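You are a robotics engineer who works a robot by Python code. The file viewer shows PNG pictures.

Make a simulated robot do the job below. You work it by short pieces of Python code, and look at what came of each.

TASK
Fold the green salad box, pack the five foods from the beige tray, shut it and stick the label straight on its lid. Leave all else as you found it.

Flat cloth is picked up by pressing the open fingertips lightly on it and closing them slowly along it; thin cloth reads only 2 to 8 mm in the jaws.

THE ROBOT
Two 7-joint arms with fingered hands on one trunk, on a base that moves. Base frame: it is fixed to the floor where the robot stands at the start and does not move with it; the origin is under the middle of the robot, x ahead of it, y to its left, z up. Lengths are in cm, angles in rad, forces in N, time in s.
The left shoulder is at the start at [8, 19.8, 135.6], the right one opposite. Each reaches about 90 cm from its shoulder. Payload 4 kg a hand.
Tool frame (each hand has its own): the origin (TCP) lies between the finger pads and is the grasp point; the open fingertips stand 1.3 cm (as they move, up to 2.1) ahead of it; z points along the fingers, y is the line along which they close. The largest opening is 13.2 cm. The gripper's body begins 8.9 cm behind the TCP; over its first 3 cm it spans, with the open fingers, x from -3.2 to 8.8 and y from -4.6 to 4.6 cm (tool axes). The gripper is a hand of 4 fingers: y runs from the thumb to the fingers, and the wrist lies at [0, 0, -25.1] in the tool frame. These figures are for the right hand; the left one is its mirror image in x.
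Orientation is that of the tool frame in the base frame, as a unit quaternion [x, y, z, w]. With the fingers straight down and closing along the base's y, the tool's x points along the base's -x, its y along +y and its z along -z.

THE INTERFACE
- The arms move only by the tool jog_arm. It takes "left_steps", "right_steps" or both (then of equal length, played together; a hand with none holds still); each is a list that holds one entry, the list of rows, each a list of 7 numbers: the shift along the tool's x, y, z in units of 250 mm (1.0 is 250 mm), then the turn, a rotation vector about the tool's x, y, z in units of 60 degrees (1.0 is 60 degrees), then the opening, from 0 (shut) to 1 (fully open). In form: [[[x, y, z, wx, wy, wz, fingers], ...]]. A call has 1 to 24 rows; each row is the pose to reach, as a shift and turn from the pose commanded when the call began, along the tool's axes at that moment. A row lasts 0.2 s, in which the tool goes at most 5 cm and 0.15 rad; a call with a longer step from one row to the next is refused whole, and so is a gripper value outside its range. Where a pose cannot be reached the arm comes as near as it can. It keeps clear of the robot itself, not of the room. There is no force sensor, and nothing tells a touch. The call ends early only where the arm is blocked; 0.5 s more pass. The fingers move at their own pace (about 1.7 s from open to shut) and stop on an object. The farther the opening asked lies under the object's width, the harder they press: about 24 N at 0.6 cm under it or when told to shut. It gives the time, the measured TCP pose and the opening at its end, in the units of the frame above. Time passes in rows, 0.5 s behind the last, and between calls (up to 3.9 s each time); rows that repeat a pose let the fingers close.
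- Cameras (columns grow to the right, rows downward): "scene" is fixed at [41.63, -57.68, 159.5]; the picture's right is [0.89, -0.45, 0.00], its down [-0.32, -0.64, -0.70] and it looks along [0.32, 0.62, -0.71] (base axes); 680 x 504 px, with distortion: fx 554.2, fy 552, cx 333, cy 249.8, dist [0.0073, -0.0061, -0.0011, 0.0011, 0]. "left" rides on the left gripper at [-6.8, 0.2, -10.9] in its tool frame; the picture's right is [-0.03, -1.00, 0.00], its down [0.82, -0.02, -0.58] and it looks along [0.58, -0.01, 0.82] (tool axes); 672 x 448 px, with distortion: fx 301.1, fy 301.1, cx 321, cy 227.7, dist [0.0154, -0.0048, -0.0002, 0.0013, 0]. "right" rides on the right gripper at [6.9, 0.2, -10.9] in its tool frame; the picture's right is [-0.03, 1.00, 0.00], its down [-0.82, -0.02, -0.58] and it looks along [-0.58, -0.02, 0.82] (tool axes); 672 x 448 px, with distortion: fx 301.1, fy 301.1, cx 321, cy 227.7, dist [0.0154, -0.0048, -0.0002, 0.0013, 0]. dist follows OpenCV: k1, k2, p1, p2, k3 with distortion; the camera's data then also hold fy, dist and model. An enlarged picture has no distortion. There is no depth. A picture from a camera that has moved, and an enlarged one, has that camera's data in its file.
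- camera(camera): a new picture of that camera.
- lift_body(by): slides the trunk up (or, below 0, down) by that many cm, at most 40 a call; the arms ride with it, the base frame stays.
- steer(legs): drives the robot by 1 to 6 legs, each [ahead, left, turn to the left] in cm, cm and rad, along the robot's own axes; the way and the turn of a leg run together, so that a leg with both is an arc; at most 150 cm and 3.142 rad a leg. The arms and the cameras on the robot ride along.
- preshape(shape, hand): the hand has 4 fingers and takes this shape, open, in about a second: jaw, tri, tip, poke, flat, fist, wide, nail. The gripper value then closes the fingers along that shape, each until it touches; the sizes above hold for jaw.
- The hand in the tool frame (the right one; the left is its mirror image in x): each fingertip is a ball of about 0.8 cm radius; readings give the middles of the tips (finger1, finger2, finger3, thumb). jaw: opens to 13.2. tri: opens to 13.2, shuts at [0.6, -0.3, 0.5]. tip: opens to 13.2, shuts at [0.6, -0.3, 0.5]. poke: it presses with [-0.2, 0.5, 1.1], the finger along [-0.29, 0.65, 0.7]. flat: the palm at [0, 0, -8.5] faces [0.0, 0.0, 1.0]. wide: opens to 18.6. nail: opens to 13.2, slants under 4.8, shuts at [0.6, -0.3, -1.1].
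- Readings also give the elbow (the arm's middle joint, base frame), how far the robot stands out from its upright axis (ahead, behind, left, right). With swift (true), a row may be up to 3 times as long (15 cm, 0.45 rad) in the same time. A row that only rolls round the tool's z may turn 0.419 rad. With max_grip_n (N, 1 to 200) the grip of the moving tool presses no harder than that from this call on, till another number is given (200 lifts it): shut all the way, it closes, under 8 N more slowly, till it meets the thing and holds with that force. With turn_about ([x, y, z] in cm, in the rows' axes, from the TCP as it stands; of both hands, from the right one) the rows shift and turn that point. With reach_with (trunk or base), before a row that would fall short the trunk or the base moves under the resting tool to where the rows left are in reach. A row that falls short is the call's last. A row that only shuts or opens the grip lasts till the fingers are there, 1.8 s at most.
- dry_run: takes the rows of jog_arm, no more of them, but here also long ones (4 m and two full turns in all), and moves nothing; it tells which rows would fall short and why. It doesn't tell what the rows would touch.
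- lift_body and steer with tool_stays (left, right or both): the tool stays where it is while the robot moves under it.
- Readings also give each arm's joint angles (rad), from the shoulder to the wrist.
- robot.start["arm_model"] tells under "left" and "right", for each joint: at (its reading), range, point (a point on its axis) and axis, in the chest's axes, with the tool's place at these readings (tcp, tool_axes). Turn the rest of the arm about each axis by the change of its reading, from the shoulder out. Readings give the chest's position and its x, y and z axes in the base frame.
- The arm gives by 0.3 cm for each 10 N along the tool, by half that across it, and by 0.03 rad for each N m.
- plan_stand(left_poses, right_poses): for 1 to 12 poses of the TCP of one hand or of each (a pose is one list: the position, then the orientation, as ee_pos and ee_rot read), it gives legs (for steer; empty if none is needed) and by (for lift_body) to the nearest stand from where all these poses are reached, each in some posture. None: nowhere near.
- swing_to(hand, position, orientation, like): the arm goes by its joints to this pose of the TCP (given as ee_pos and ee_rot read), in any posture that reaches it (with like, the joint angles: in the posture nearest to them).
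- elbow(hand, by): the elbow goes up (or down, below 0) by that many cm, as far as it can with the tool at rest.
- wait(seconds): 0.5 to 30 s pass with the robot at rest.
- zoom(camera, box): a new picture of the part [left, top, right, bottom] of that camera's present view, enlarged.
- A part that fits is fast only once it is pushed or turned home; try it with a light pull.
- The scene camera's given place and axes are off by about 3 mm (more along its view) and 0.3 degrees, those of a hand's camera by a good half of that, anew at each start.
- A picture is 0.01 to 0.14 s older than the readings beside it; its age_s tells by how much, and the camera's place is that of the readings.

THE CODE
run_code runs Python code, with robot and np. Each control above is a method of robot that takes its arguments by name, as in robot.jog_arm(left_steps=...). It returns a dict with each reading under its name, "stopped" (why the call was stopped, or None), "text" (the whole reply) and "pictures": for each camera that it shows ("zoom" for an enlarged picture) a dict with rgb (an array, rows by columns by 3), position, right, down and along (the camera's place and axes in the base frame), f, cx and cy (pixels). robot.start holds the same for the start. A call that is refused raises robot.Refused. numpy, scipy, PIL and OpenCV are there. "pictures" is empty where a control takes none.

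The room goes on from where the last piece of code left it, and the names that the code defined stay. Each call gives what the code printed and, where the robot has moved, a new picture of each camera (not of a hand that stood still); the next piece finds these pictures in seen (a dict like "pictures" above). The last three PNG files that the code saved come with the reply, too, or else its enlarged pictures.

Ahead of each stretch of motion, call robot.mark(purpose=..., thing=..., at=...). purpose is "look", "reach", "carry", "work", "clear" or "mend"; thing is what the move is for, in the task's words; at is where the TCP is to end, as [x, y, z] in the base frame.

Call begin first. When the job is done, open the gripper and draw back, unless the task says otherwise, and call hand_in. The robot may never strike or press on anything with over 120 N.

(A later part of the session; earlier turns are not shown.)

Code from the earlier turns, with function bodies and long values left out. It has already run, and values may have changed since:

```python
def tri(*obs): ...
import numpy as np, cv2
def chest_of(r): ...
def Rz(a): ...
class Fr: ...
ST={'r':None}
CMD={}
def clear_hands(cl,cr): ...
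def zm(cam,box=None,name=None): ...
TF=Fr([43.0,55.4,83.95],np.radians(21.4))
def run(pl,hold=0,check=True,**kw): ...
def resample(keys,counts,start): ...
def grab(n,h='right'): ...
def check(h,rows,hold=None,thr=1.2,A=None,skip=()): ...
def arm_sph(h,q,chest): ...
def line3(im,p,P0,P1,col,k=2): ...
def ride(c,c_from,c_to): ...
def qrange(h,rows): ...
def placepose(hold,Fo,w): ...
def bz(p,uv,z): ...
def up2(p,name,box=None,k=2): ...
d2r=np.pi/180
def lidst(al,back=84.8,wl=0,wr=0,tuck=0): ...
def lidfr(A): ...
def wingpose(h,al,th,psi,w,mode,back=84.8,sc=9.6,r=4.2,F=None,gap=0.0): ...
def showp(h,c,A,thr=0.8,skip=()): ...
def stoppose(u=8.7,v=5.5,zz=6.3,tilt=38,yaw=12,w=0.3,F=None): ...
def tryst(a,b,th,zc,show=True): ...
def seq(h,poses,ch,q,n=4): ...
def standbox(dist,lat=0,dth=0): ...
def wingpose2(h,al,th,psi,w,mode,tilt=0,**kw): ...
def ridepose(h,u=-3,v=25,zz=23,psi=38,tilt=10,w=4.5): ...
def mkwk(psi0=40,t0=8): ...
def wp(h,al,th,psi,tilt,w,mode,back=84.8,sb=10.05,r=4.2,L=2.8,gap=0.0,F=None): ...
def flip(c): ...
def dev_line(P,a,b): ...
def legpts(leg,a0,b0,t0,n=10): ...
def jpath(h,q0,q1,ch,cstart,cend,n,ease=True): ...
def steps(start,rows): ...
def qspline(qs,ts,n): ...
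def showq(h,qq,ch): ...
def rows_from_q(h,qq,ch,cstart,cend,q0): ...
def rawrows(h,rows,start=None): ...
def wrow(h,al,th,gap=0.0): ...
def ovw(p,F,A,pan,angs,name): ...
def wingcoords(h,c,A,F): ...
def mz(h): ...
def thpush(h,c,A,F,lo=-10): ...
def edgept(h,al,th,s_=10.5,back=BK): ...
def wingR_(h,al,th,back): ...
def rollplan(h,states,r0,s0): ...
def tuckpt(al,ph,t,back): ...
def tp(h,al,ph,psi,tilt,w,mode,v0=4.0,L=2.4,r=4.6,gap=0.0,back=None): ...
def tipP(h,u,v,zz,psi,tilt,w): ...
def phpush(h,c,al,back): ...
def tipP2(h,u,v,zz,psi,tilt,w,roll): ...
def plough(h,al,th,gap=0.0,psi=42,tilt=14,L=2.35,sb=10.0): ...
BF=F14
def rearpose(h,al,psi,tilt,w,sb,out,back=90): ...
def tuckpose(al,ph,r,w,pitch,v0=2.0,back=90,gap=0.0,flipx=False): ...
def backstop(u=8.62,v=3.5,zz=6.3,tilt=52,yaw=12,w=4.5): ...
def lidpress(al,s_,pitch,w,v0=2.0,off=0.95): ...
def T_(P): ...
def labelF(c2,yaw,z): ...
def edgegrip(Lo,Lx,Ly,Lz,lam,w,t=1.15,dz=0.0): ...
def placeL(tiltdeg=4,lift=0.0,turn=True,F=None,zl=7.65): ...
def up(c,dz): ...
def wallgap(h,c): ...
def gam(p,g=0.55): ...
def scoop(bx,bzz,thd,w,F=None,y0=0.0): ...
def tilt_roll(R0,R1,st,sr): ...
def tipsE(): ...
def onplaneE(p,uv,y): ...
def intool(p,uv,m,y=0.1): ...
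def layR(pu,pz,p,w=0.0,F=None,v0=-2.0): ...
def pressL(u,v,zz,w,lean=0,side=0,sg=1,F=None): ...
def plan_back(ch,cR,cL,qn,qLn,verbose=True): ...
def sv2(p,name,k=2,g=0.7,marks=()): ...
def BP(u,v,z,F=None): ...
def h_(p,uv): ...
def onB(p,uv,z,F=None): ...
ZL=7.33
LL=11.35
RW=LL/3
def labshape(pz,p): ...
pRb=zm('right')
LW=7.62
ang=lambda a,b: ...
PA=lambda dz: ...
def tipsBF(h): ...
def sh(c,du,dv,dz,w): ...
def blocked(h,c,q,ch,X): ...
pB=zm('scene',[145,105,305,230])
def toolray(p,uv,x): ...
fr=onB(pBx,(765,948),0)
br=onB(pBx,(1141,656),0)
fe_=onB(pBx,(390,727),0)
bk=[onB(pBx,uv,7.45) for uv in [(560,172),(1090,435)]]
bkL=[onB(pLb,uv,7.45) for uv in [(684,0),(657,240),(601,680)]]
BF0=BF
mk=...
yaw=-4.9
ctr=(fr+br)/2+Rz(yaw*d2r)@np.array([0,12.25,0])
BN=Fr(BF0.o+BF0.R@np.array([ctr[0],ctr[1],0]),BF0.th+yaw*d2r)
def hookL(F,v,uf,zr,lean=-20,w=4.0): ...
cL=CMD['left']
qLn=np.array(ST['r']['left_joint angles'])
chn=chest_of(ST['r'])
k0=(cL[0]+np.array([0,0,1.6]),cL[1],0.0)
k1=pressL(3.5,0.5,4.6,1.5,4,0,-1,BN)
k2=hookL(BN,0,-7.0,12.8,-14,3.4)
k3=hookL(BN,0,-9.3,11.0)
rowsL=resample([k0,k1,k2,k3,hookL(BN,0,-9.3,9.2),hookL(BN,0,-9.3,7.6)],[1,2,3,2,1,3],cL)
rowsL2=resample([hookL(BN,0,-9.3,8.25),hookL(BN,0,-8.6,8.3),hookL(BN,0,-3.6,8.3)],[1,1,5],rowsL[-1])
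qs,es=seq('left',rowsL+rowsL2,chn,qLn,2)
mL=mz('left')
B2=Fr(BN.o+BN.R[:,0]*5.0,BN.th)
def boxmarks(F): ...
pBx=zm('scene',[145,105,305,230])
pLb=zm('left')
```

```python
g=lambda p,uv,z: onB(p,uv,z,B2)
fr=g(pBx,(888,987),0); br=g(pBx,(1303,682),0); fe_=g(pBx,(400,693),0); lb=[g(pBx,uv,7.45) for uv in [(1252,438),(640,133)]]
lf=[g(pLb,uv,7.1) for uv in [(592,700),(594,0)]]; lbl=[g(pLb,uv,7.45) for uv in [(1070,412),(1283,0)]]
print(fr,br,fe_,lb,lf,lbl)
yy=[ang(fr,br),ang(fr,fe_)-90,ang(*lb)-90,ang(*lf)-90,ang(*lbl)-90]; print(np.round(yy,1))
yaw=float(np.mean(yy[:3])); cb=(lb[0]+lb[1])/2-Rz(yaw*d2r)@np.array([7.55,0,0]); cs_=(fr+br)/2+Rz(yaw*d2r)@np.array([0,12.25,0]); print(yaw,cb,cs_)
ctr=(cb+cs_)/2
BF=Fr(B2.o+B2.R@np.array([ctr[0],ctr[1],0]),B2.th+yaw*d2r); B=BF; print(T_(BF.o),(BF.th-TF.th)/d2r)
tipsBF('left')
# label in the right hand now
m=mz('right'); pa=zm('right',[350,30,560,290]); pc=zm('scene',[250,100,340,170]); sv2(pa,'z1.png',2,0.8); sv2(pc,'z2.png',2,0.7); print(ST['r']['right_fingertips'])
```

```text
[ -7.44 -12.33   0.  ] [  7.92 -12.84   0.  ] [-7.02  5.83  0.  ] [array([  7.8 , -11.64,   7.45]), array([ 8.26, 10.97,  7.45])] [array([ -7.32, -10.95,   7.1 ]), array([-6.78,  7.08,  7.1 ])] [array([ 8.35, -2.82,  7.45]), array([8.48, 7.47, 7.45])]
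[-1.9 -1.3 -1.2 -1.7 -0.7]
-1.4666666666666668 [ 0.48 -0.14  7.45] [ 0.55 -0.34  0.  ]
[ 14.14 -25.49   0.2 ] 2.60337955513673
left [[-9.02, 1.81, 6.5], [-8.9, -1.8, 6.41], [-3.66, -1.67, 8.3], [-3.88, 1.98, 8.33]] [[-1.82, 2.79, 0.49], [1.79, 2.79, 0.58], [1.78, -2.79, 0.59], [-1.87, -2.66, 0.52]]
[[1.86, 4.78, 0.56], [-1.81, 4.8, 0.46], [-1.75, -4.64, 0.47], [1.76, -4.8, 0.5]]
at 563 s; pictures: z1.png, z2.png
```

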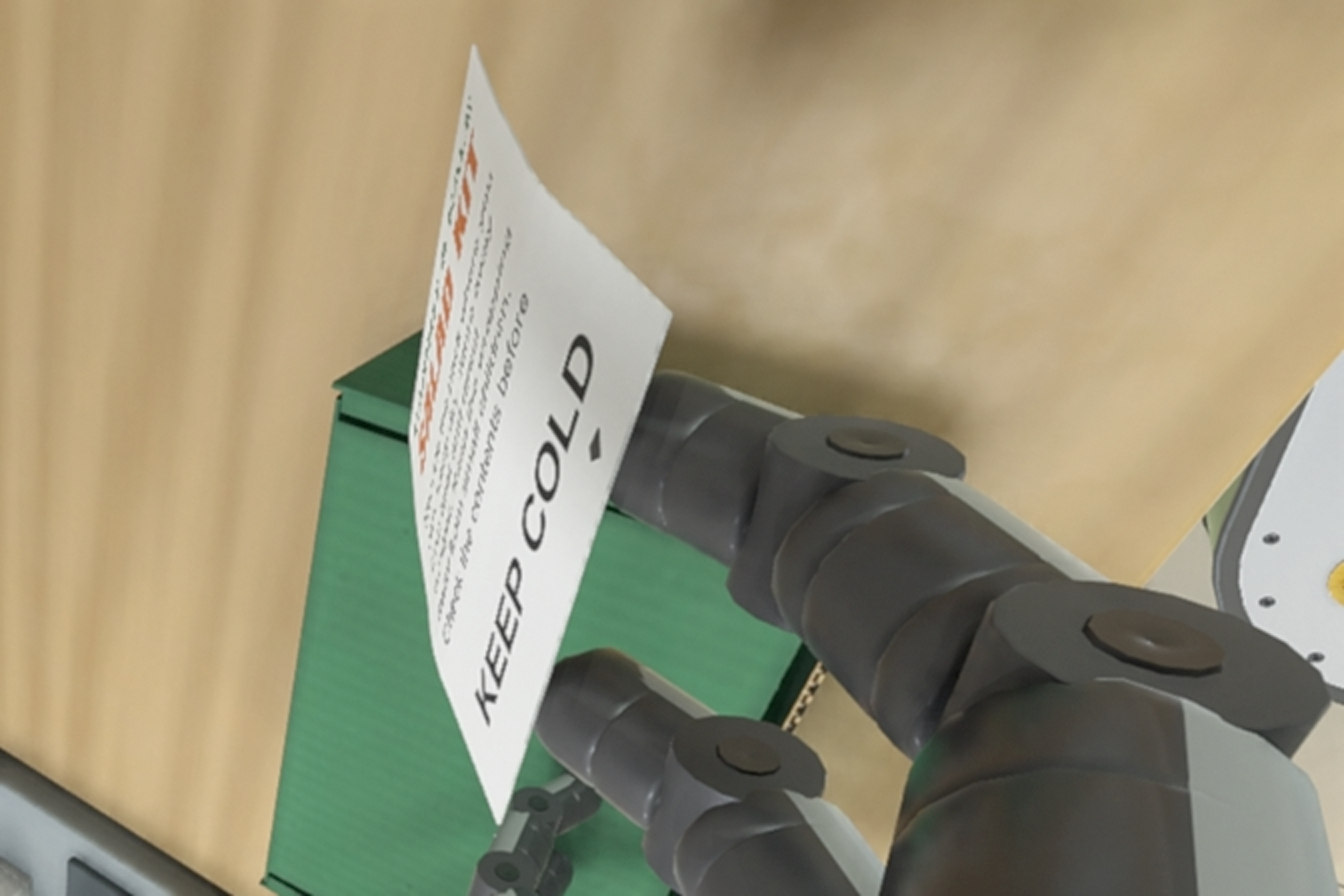

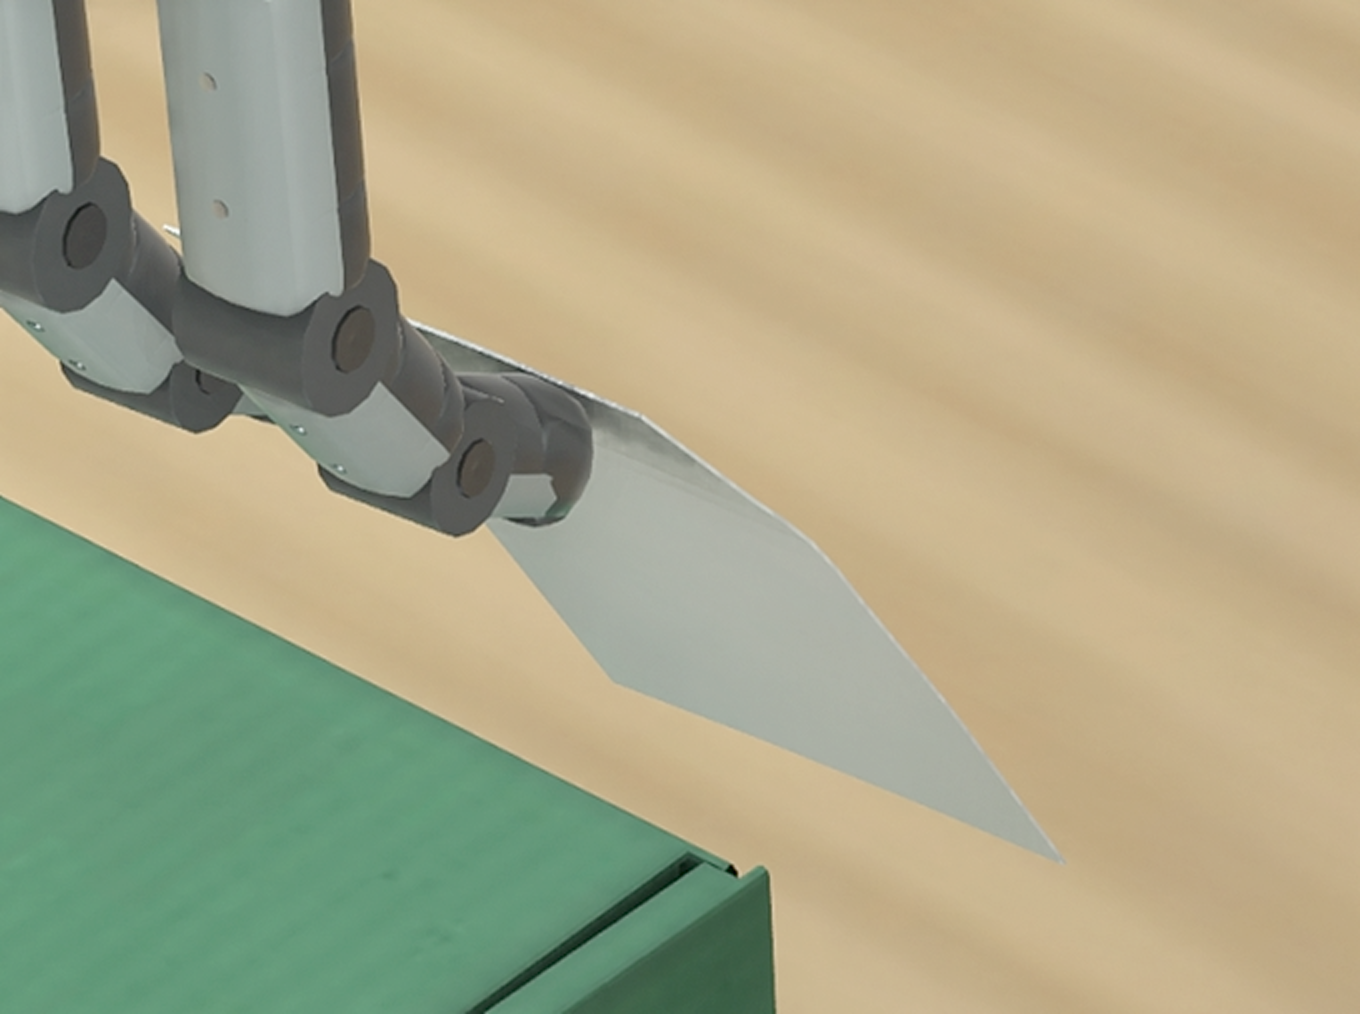

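```python
ew=np.array([7.43,0.33,-1.06]); ew/=np.linalg.norm(ew); el=np.array([0.135,-0.085,0.986]); el-=ew*(el@ew); el/=np.linalg.norm(el); en=np.cross(el,ew)  # en: toward the sticky side
TT=np.column_stack([ew,en,el]); HC=np.array([0.28,3.97,-0.46])+RW*el; print(np.round(TT,3),np.round(HC,2))
UC,VC,ZL=0.05,-1.95,7.38
def tabpose(hu,hz,s,w=8.0,hv=None,F=None):
    """label's first crease at (hu,hv,ZL+hz), its end third sloping by s; the lower fingertips keep their place for any w"""
    F=F or BF; s=s*d2r; z=np.array([np.cos(s),0,-np.sin(s)]); y=np.array([-np.sin(s),0,-np.cos(s)]); R_=np.column_stack([np.cross(y,z),y,z])@TT.T
    T=np.array([hu,VC if hv is None else hv,ZL+hz])-R_@(HC+np.array([0,(w-8.0)/2,0]))
    return (F.o+F.R@T,F.R@R_,w)
def tipsOf(c): d=c[2]/2+0.8; return np.array([BF.inv(c[0]+c[1]@np.array([x,y,0.5])) for x,y in ((1.8,d),(-1.8,d),(-1.8,-d),(1.8,-d))])
m=mz('right'); CMD['right']=(m[0],m[1],8.0); qn=np.array(ST['r']['right_joint angles']); chn=chest_of(ST['r'])
HU=UC-LL/2+RW; S_=52
plan=[(6.9,6.1),(6.2,6.1),(5.4,6.05),(4.6,6.0),(3.8,5.95),(3.0,5.9),(2.2,5.85),(1.5,5.8),(0.8,5.76),(0.25,5.73)]
rows=[]
for hz,far in plan:
    a_,e_=labshape(hz+2.3*np.sin(S_*d2r),S_); hu=far-e_[0]+2.3*np.cos(S_*d2r); rows.append(tabpose(hu,hz,S_)); print(hz,round(hu,2),np.round(a_),np.round(e_[1],2))
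h0=BF.inv(m[0]+m[1]@HC); print('hinge now',h0)
appr=resample([tabpose(0.8,13.0,51,hv=-9),tabpose(2.2,9.6,S_,hv=-3.0),tabpose(2.5,8.0,S_)],[4,3,1],CMD['right'])
rowsR=appr+rows
LH=hookL(BF,6.4,-8.95,7.8)
qs,es=seq('right',rowsR,chn,qn,2); print(steps(CMD['right'],rowsR),es.max(),np.round(qs.min(0),2),np.round(qs.max(0),2),min(clear_hands(LH,c)[0] for c in rowsR))
print(np.round(tipsOf(rowsR[-1]),2))
q=qs[-1]; prev=rowsR[-1]
for s_,w_ in [(65,8),(80,7.5),(90,7),(97,6.5),(101,6.0),(104,5.0)]:
    c=tabpose(HU,0.1,s_,w_); qs_,es_=seq('right',[prev,c],chn,q,4); q=qs_[-1]; prev=c
    print(s_,w_,np.round(q,2),round(es_.max(),2),clear_hands(LH,c),np.round(tipsOf(c),2).tolist())
```

```text
[[ 0.99 -0.03  0.14]
 [ 0.04  0.99 -0.09]
 [-0.14  0.09  0.99]] [0.83 3.65 3.27]
6.9 2.66 [62. 64.] 0.16
6.2 1.76 [56. 54.] 0.0
5.4 0.76 [48. 43.] 0.0
4.6 0.02 [42. 33.] 0.0
3.8 -0.54 [37. 24.] 0.0
3.0 -0.97 [31. 16.] 0.0
2.2 -1.29 [26.  8.] 0.0
1.5 -1.49 [22.  1.] 0.0
0.8 -1.72 [12.  0.] -0.0
0.25 -1.83 [ 4. -0.] 0.0
hinge now [ -2.29 -19.44  22.81]
[2.69 0.02] 0.010483120978128306 [-0.47 -0.54  0.61  1.66  0.29 -2.27 -2.2 ] [-0.06 -0.23  0.95  2.    0.74 -1.73 -2.02] -1.3
[[-4.16 -3.35  9.22]
 [-4.57  0.21  9.56]
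 [ 3.46  0.63 14.8 ]
 [ 3.87 -2.93 14.46]]
65 8 [-0.36 -0.23  0.69  1.54  0.59 -2.   -1.99] 0.0 (1.1, 'wrist', 'wrist') [[-3.76, -3.35, 9.55], [-4.08, 0.21, 9.97], [4.92, 0.63, 13.28], [5.24, -2.93, 12.85]]
80 7.5 [-0.27 -0.06  0.75  1.25  0.9  -2.26 -1.87] 0.0 (2.7, 'mid-', 'tip+') [[-3.16, -3.35, 9.98], [-3.36, 0.21, 10.47], [5.69, 0.61, 11.28], [5.89, -2.95, 10.79]]
90 7 [-0.22  0.07  0.76  1.02  1.07 -2.38 -1.79] 0.0 (2.7, 'mid-', 'tip+') [[-2.71, -3.35, 10.17], [-2.82, 0.21, 10.69], [5.74, 0.58, 9.96], [5.85, -2.98, 9.44]]
97 6.5 [-0.19  0.18  0.74  0.85  1.17 -2.45 -1.75] 0.0 (2.7, 'prox-', 'mid+') [[-2.37, -3.35, 10.25], [-2.42, 0.21, 10.78], [5.5, 0.56, 9.12], [5.55, -3.0, 8.59]]
101 6.0 [-0.18  0.25  0.72  0.75  1.22 -2.48 -1.74] 0.01 (2.7, 'prox-', 'mid+') [[-2.18, -3.35, 10.28], [-2.19, 0.21, 10.82], [5.11, 0.54, 8.74], [5.13, -3.02, 8.21]]
104 5.0 [-0.17  0.29  0.71  0.69  1.26 -2.51 -1.71] 0.01 (2.7, 'prox-', 'mid+') [[-2.03, -3.35, 10.3], [-2.01, 0.21, 10.83], [4.22, 0.5, 8.7], [4.21, -3.06, 8.17]]
at 563 s; pictures: none, as the robot has not moved
```

```python
def hookL(F,v,uf,zr,lean=-20,w=4.0,side=0):
    """left hand: front fingertip centres at u=uf, the lower rear fingertip centre at height zr"""
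    c=pressL(0,v,0,w,lean,side,-1,F); d=w/2+0.8
    tp=np.array([F.inv(c[0]+c[1]@np.array([x,y,0.5])) for x,y in ((1.8,d),(-1.8,d),(-1.8,-d),(1.8,-d))])
    return (c[0]+F.R@np.array([uf-tp[:2,0].mean(),0,zr-tp[2:,2].min()]),c[1],w)
mL=mz('left'); cL=(mL[0],mL[1],4.0); CMD['left']=cL; qLn=np.array(ST['r']['left_joint angles'])
LH=hookL(BF,7.2,-8.95,7.85,-22,4.0,11)
print(np.round(tipsOf(LH),2),min(clear_hands(LH,c)[0] for c in rowsR))
rowsL=resample([hookL(BF,0.8,-9.6,9.0,-20,4.0,1),hookL(BF,6.6,-9.6,9.0,-22,4.0,10),hookL(BF,7.2,-9.2,8.4,-22,4.0,11),LH],[1,3,1,1],cL)
rowsL+= [LH]*(len(rowsR)-len(rowsL))
qs,es=seq('left',rowsL[:6],chn,qLn,2); print(steps(cL,rowsL),es.max(),np.round(qs[-1],2),[clear_hands(a_,b_)[0] for a_,b_ in zip(rowsL,rowsR)])
qsR,_=seq('right',rowsR,chn,qn,2)
XL,rl,_=arm_sph('left',qs[-1],chn); XR,rr,_=arm_sph('right',qsR[-1],chn); print('arms',(np.linalg.norm(XL[:,None]-XR[None],axis=2)-rl[:,None]-rr[None]).min())
```

```text
[[-8.95  5.23  6.48]
 [-8.95  8.77  5.79]
 [-3.76  9.17  7.85]
 [-3.76  5.63  8.54]] 4.0
[1.96 0.05] 0.006884933165070145 [-0.29 -0.27  0.39  1.81  0.74 -1.85 -2.43] [9.7, 10.9, 12.1, 12.7, 11.4, 9.5, 7.4, 5.9, 5.6, 5.1, 4.8, 4.6, 4.4, 4.3, 4.2, 4.1, 4.0, 4.0]
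arms 6.170682236832725
at 563 s; pictures: none, as the robot has not moved
```

```python
robot.mark(purpose='mend',thing='label',at=[float(x) for x in rowsR[-1][0]])
run({'right':rowsR,'left':rowsL},max_grip_n=10)
mkL=[BP(UC+u,VC+v,ZL) for u in (-LL/2,-LL/6,LL/2) for v in (-LW/2,LW/2)]
def look3(g_=0.9):
    global pB,pLb,pRb
    pB=zm('scene',[160,105,320,230]); pLb=zm('left'); pRb=zm('right')
    sv2(pB,'z1.png',2,g_,mkL+boxmarks(BF)); sv2(pLb,'z2.png',2,g_,mkL); sv2(pRb,'z3.png',2,g_,mkL)
look3(); tipsBF('left'); tipsBF('right')
```

```text
left box [-6.92  7.38  7.82] meas-cmd [-0.38  0.1   0.2 ] rot [ 0.11 -0.73  0.14] w 3.98 q [-0.29 -0.29  0.39  1.82  0.72 -1.83 -2.44]
right box [-0.56 -1.33 12.63] meas-cmd [0.06 0.11 0.21] rot [-0.1  -0.11 -0.14] w 8.1 q [-0.47 -0.38  0.65  1.7   0.29 -1.72 -2.04]
t 567.7 chest [22.3, 9.89, 139.78] stopped None
left [[-9.3, 8.88, 5.97], [-9.27, 5.34, 6.6], [-4.12, 5.74, 8.68], [-4.16, 9.42, 8.09]] [[-1.82, 2.79, 0.49], [1.78, 2.78, 0.55], [1.78, -2.79, 0.59], [-1.95, -2.8, 0.47]]
right [[-4.2, -3.28, 9.36], [-4.53, 0.32, 9.79], [3.37, 0.67, 14.94], [3.91, -2.79, 14.68]] [[1.83, 4.91, 0.49], [-1.81, 4.8, 0.46], [-1.75, -4.64, 0.47], [1.76, -4.8, 0.5]]
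at 568 s; pictures: scene, right, left, z1.png, z2.png, z3.png
```

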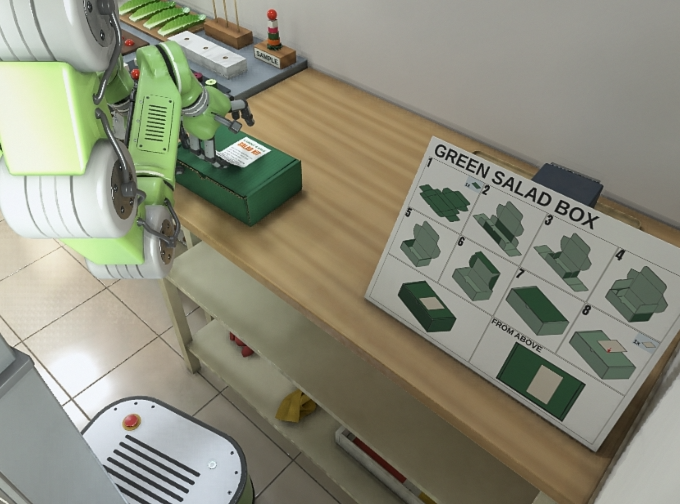

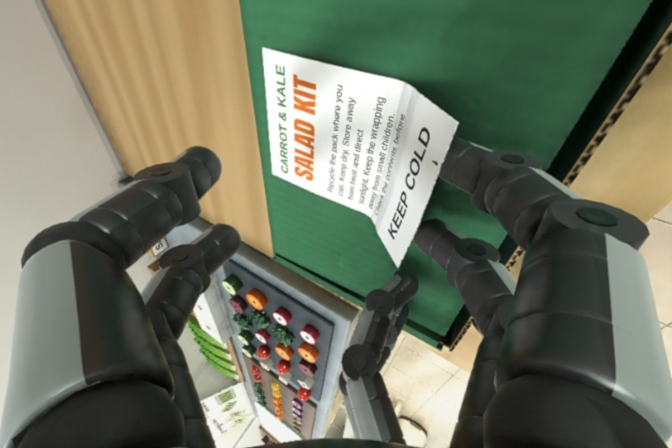

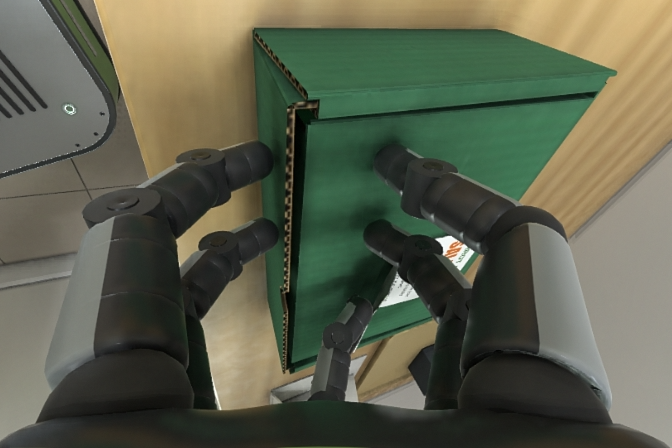

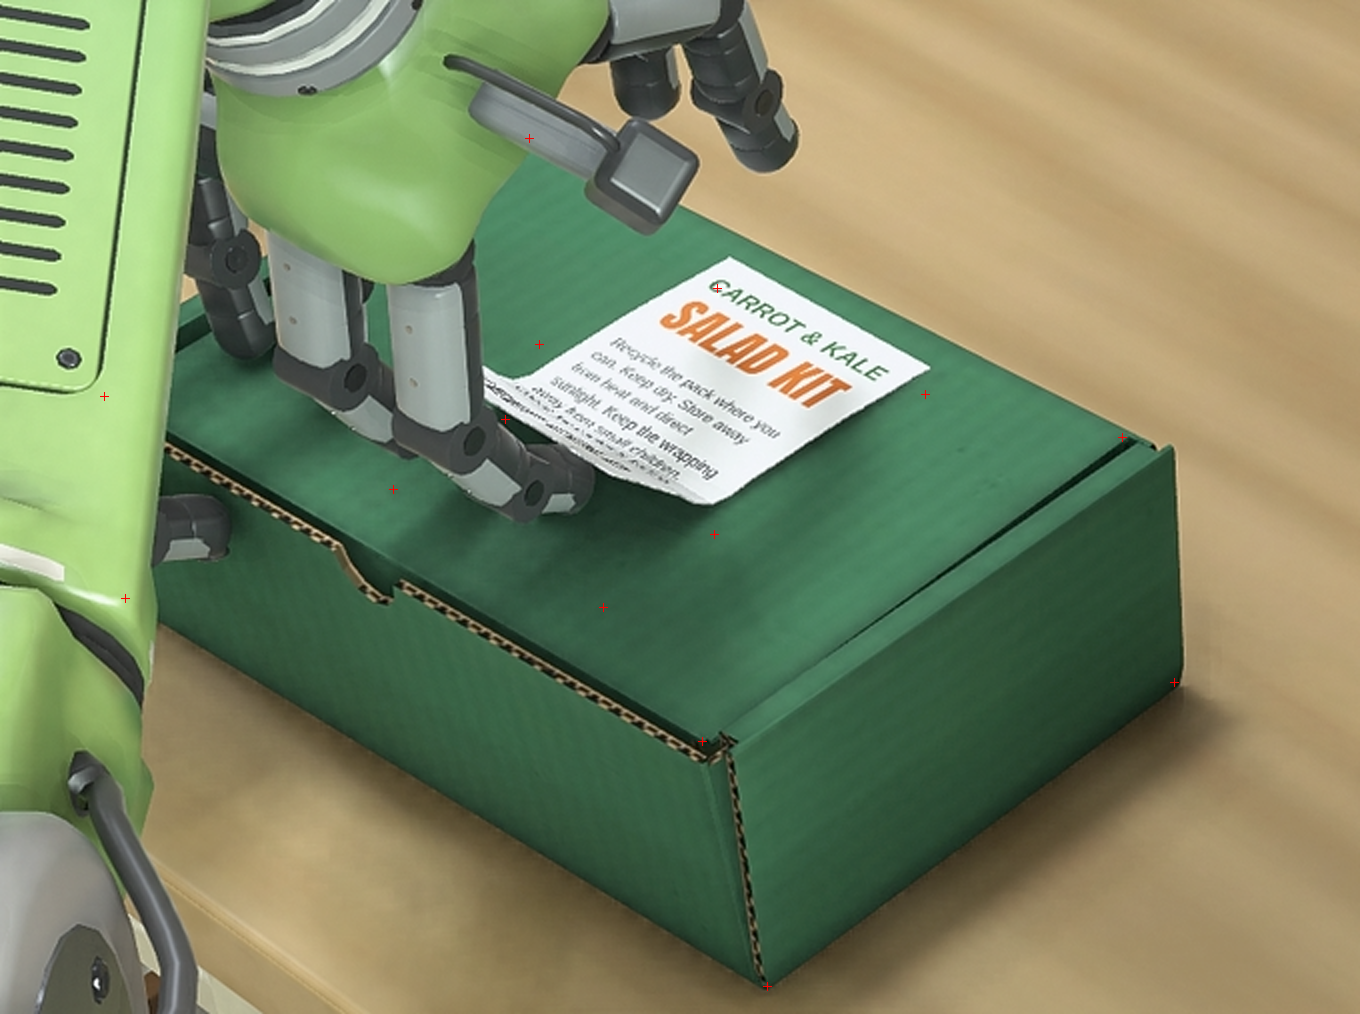

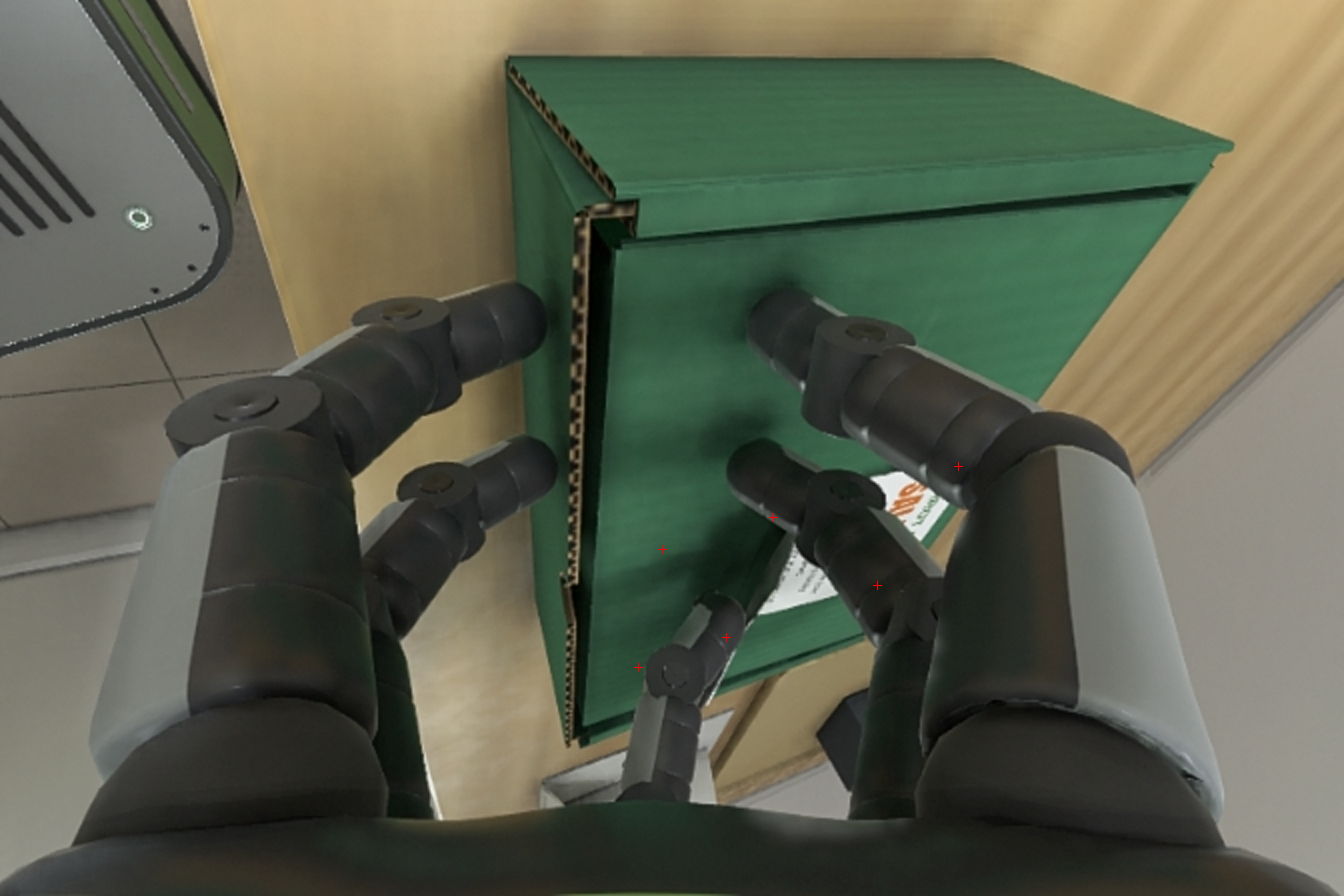

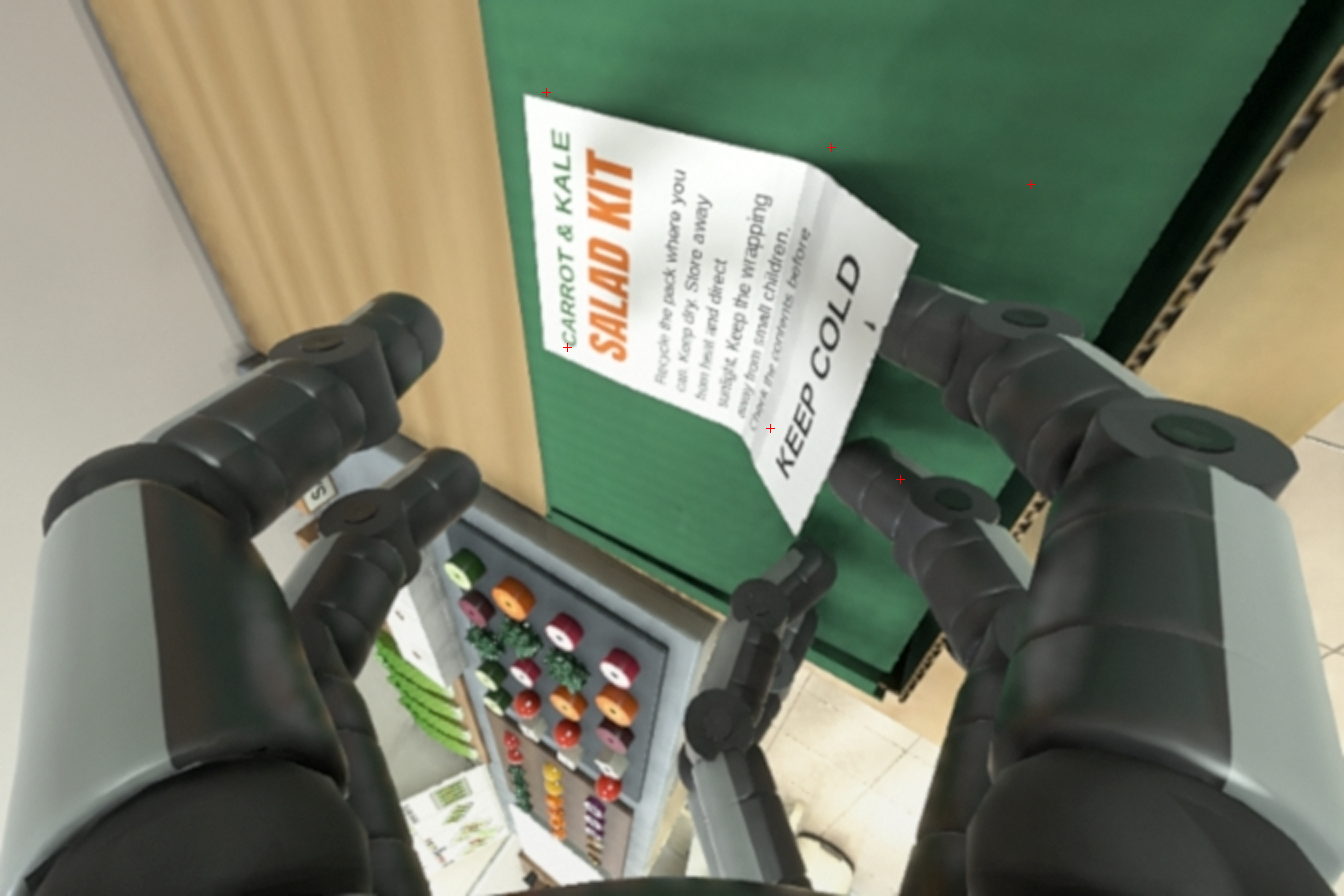

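```python
def meas_label(sc,rc):
    o={}
    for nm_ in sc:
        X_,res=tri(h_(pB,sc[nm_]),h_(pRb,rc[nm_])); o[nm_]=BF.inv(X_); print(nm_,np.round(o[nm_],2),np.round(res,2),'scene on lid',onB(pB,sc[nm_],7.45),'right on lid',onB(pRb,rc[nm_],7.6))
    return o
o=meas_label({'farL':(730,257),'farR':(930,368),'kinkR':(718,503),'kinkL':(530,376)},{'farL':(543,347),'farR':(524,94),'kinkR':(812,164),'kinkL':(740,430)})
print('axis',ang(o['kinkR'],o['farR']),ang(o['kinkL'],o['farL']),'far edge',ang(o['farR'],o['farL'])-90)
a_=[onB(pB,uv,7.45) for uv in [(1128,438),(685,208)]]; print('lid back scene',a_,ang(*a_)-90)
a_=[onB(pRb,uv,7.6) for uv in [(480,0),(548,510)]]; print('lid back right',a_,ang(*a_)-90)
```

```text
farL [5.75 1.23 8.55] [0.03 0.03] scene on lid [6.88 2.52 7.45] right on lid [6.61 2.06 7.6 ]
farR [ 5.9  -5.81  8.06] [0.04 0.04] scene on lid [ 6.57 -5.14  7.45] right on lid [ 6.27 -5.68  7.6 ]
kinkR [-1.68 -5.68  8.15] [0.12 0.12] scene on lid [-0.97 -5.01  7.45] right on lid [-1.6  -5.44  7.6 ]
kinkL [-1.5   1.    8.91] [0.01 0.01] scene on lid [-0.22  2.67  7.45] right on lid [-1.02  2.18  7.6 ]
axis -1.0 1.9 far edge 1.2000000000000028
lid back scene [array([  7.53, -11.17,   7.45]), array([7.76, 5.15, 7.45])] -0.7999999999999972
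lid back right [array([ 7.38, -7.52,  7.6 ]), array([ 7.44, 11.08,  7.6 ])] -0.20000000000000284
at 568 s; pictures: none, as the robot has not moved
```

```python
pLz=zm('left',[350,215,500,335]); sv2(pLz,'z1.png',2,0.8,mkL)
for z_ in (7.45,7.8,8.2):
    print(z_,[onB(pLb,uv,z_)[:2].tolist() for uv in [(873,477),(893,472),(948,505),(922,537),(835,597),(762,616)]],'lid back',onB(pLb,(1040,398),7.45)[:2],onB(pLb,(1188,197),7.45)[:2],'lid left',onB(pLb,(620,250),7.1)[:2],'lid right',onB(pLb,(585,725),7.1)[:2])
```

```text
7.45 [[1.6, 2.68], [2.41, 2.66], [6.65, -0.54], [6.43, -2.48], [3.28, -5.38], [-0.46, -4.82]] lid back [7.49 4.61] [ 7.45 11.12] lid left [-7.5  11.11] lid right [ -7.52 -10.46]
7.8 [[1.08, 3.22], [1.87, 3.2], [5.93, 0.13], [5.72, -1.74], [2.7, -4.52], [-0.89, -3.98]] lid back [7.49 4.61] [ 7.45 11.12] lid left [-7.5  11.11] lid right [ -7.52 -10.46]
8.2 [[0.5, 3.83], [1.24, 3.81], [5.12, 0.88], [4.92, -0.89], [2.04, -3.55], [-1.38, -3.03]] lid back [7.49 4.61] [ 7.45 11.12] lid left [-7.5  11.11] lid right [ -7.52 -10.46]
at 568 s; pictures: z1.png
```

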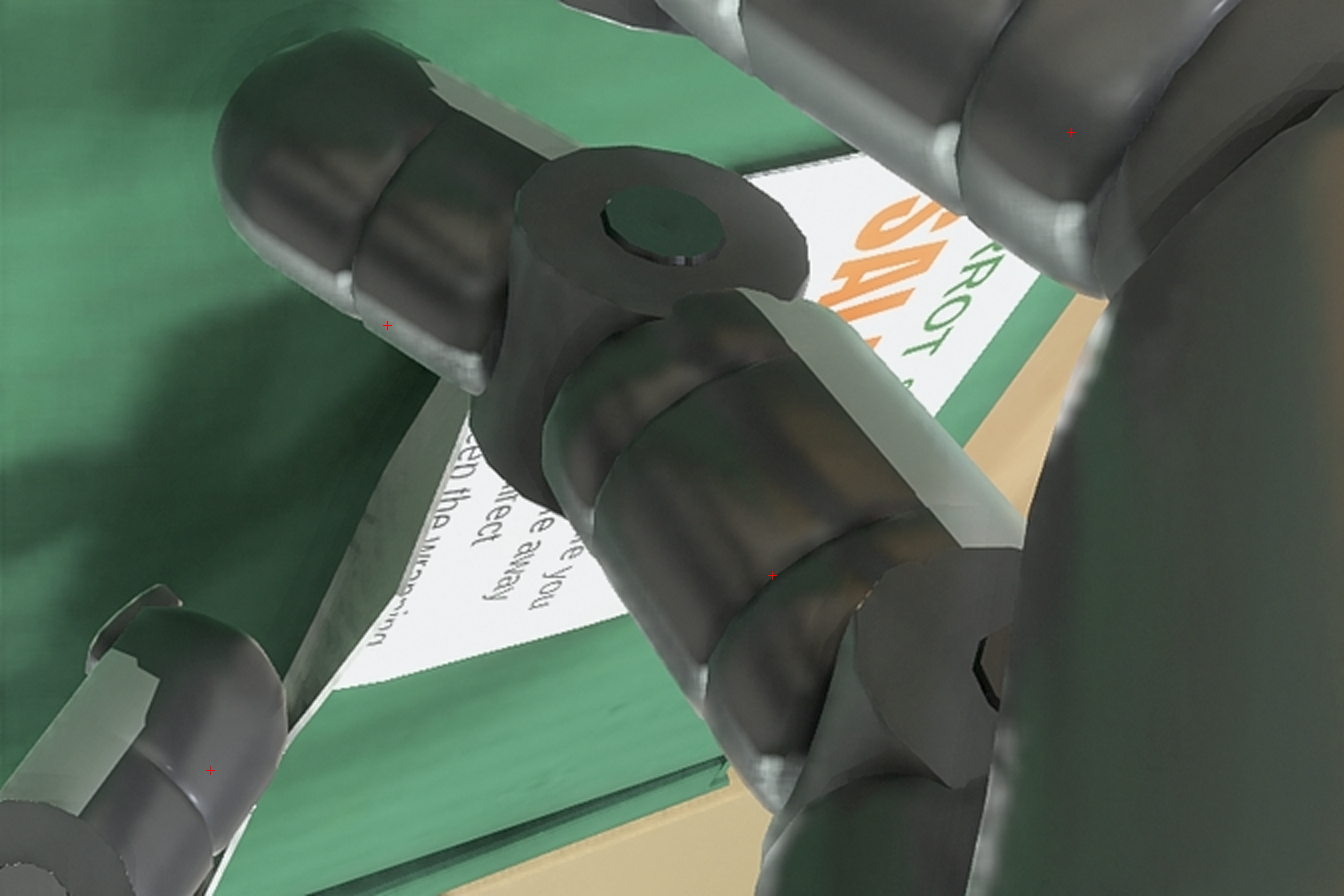

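```python
m=mz('right')
for nm_,obs in [('endL',[(pRb,(796,535)),(pLz,(390,597))]),('kinkL',[(pRb,(740,430)),(pB,(530,376))]),('endR',[(pRb,(917,245)),(pB,(612,478))])]:
    X_,res=tri(*[h_(*o) for o in obs]); print(nm_,np.round(BF.inv(X_),2),np.round(res,2),np.round(m[1].T@(X_-m[0]),2))
mk2=[m[0]+m[1]@np.array(t_) for t_ in ST['r']['right_fingertips']]+[m[0]+m[1]@(HC+ew*s_*LW/2+el*t_) for s_ in (-1,1) for t_ in (0,-RW)]
print(np.round([BF.inv(x) for x in mk2],2))
pc=zm('scene',[200,130,280,185]); sv2(pc,'z1.png',2,0.8,mk2); sv2(pLz,'z2.png',2,0.8,mk2); sv2(pRb,'z3.png',2,0.8,mk2)
```

```text
endL [-3.81  2.76 10.05] [0.11 0.11] [-4.16  3.96  0.97]
kinkL [-1.5   1.    8.91] [0.01 0.01] [-2.06  2.72  2.91]
endR [-4.5  -5.47 10.48] [0. 0.] [ 3.86  4.65 -0.9 ]
[[-4.2  -3.28  9.36]
 [-4.53  0.32  9.79]
 [ 3.37  0.67 14.94]
 [ 3.91 -2.79 14.68]
 [-1.75  1.96  7.83]
 [-4.09  1.97 10.81]
 [-1.77 -5.66  7.84]
 [-4.11 -5.65 10.82]]
at 568 s; pictures: z1.png, z2.png, z3.png
```

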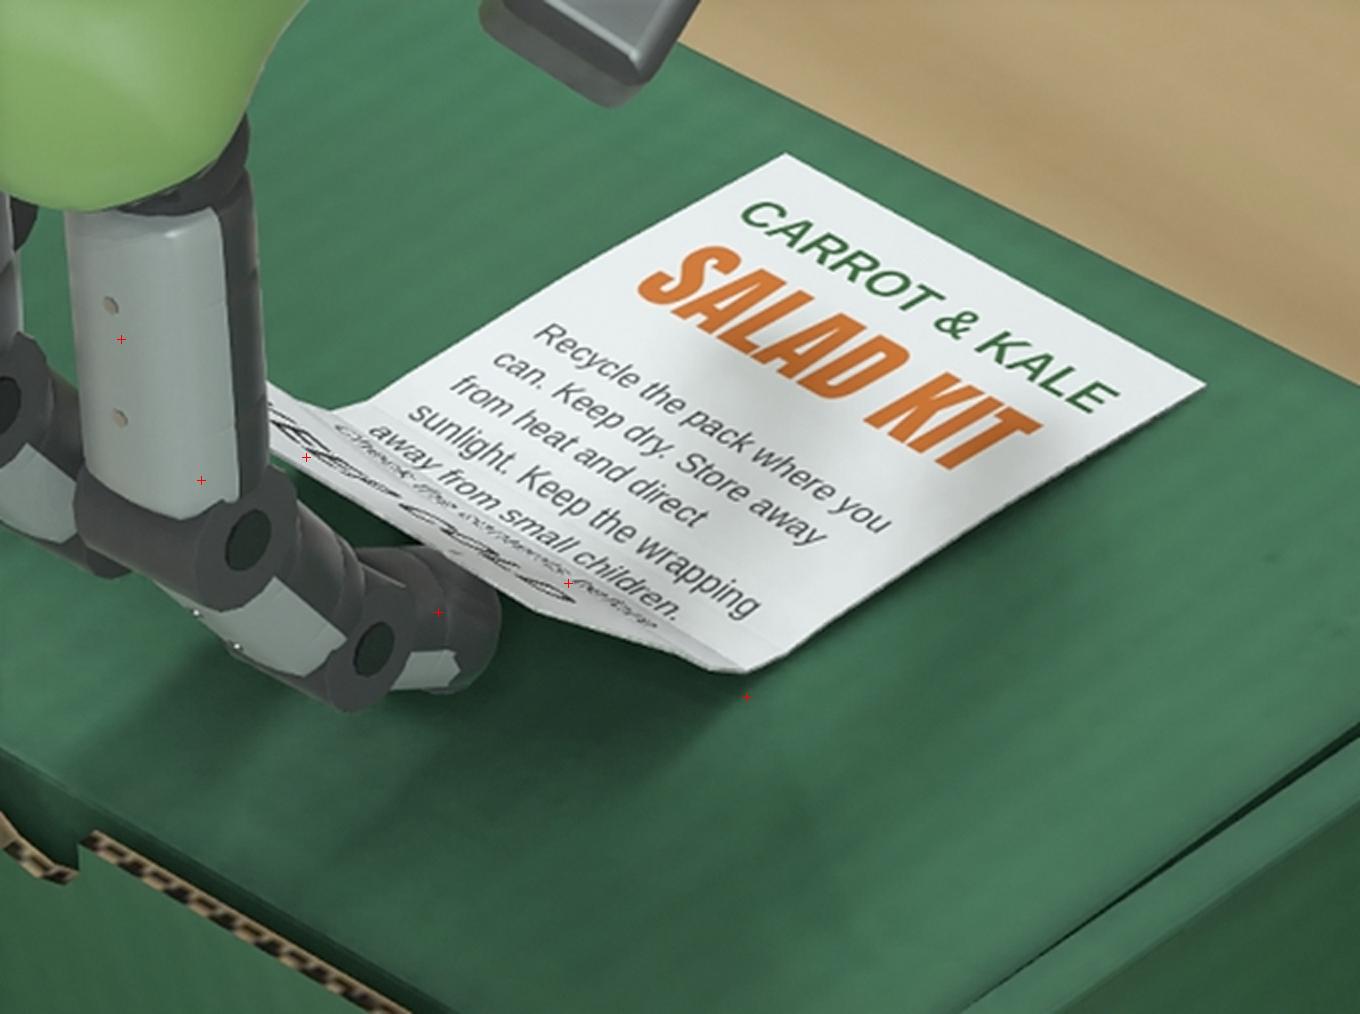

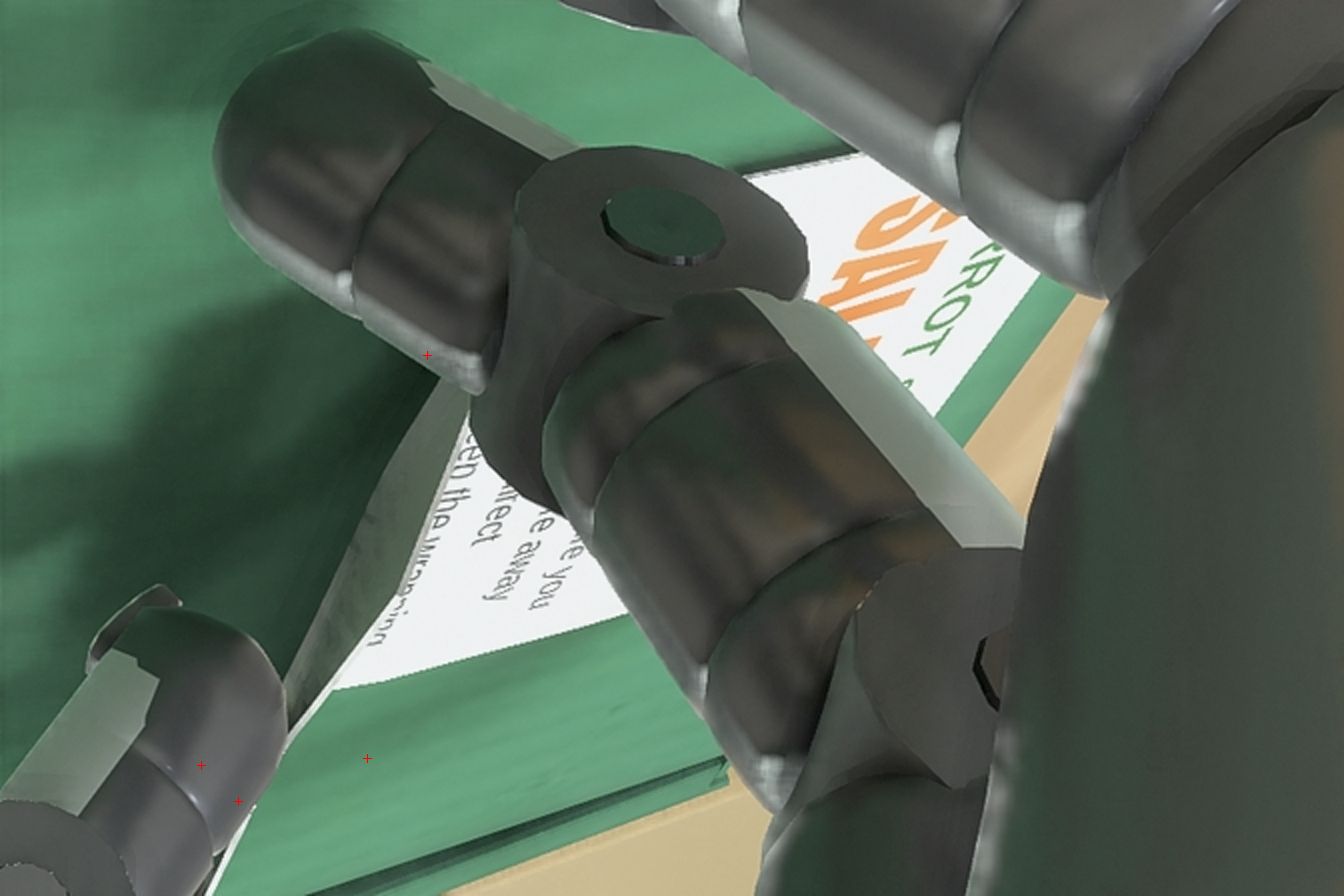

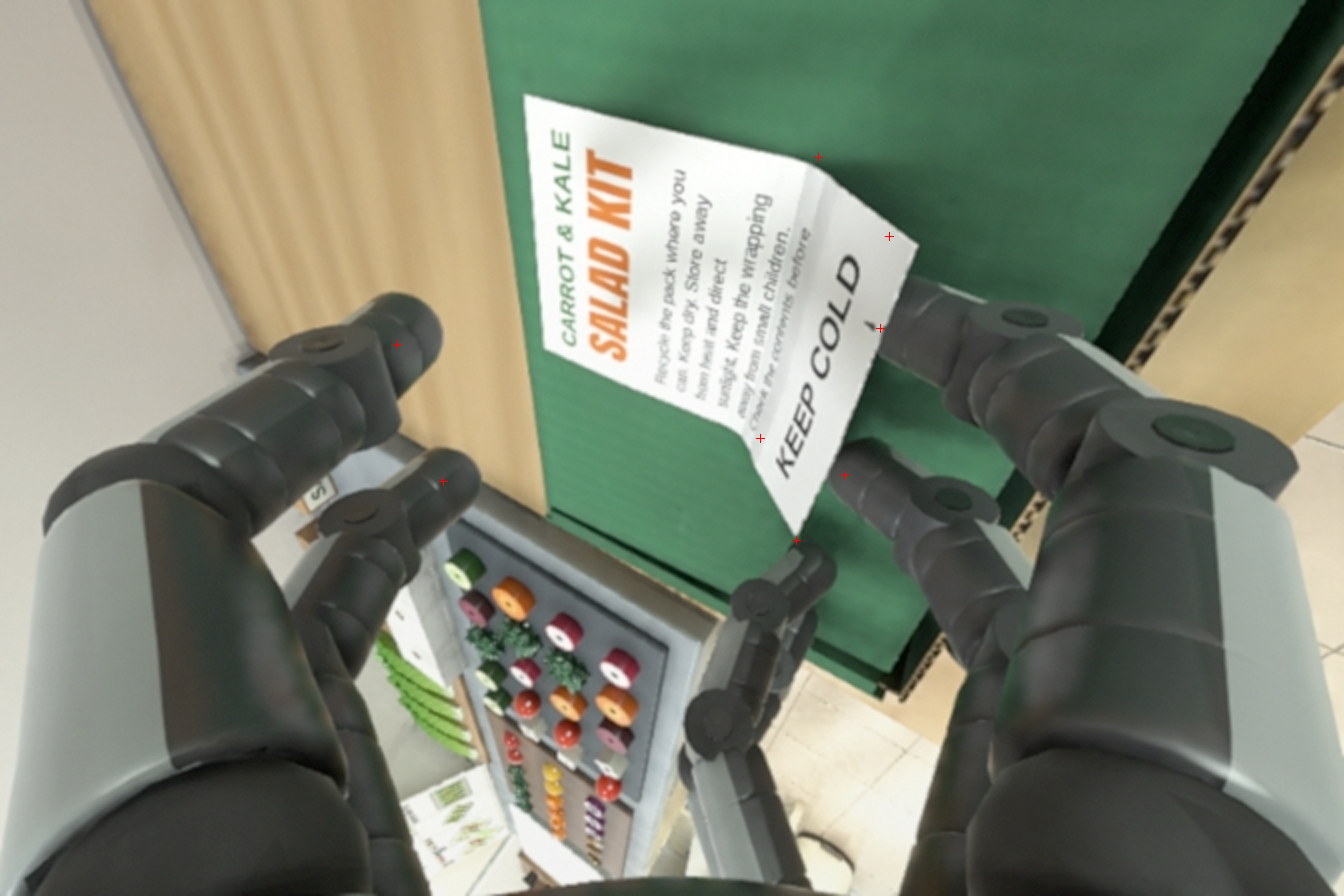

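```python
m=mz('right'); CMD['right']=(m[0],m[1],8.0)
hnow=np.array([-1.02,-1.25,7.5]); HC=m[1].T@(BF.o+BF.R@hnow-m[0]); print(np.round(HC,2))
BFy=Fr(BF.o,BF.th+1.2*d2r)      # the label lay 1.2 degrees clockwise
def hu_for(hz,far): return far-labshape(hz+2.3*np.sin(S_*d2r),S_)[1][0]+2.3*np.cos(S_*d2r)
def tabpose2(hu,hz,s,w=8.0,hv=None,yaw=1.2):
    c=tabpose(hu,hz,s,w,hv); H=BP(hu,VC if hv is None else hv,ZL+hz); Ry=Rz(yaw*d2r); return (H+Ry@(c[0]-H),Ry@c[1],w)
rows=[tabpose2(hu_for(hz,far),hz,S_,8.0,hv,yw) for hz,far,hv,yw in [(0.8,6.55,-1.25,0),(1.7,6.55,-1.25,0),(2.6,6.5,-1.3,0.1),(3.3,6.25,-1.6,0.6),(3.3,5.95,-1.95,1.2),(2.6,5.82,-2.0,1.2),(1.8,5.78,-1.97,1.2),(1.0,5.75,-1.95,1.2),(0.2,5.73,-1.95,1.2)]]
print(steps(CMD['right'],rows))
robot.mark(purpose='mend',thing='label',at=[float(x) for x in rows[-1][0]])
run({'right':rows})
look3(); tipsBF('left'); tipsBF('right')
```

```text
[0.35 3.19 4.03]
[0.93 0.01]
left box [-6.88  7.41  7.82] meas-cmd [-0.34  0.12  0.2 ] rot [ 0.14 -0.75 -0.01] w 3.96 q [-0.29 -0.29  0.39  1.82  0.72 -1.83 -2.44]
right box [-1.44 -1.87 12.7 ] meas-cmd [-0.08  0.15 -0.01] rot [ 0.42  0.24 -0.2 ] w 8.07 q [-0.46 -0.42  0.66  1.74  0.31 -1.72 -2.07]
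t 570.1 chest [22.3, 9.89, 139.78] stopped None
left [[-9.26, 8.92, 5.97], [-9.24, 5.37, 6.6], [-4.09, 5.76, 8.68], [-4.1, 9.34, 8.06]] [[-1.82, 2.79, 0.49], [1.78, 2.78, 0.55], [1.78, -2.79, 0.59], [-1.85, -2.8, 0.52]]
right [[-5.06, -3.87, 9.44], [-5.46, -0.28, 9.9], [2.47, 0.18, 15.01], [3.07, -3.27, 14.71]] [[1.83, 4.91, 0.49], [-1.81, 4.8, 0.46], [-1.75, -4.64, 0.47], [1.76, -4.8, 0.5]]
at 570 s; pictures: scene, right, z1.png, z2.png, z3.png
```

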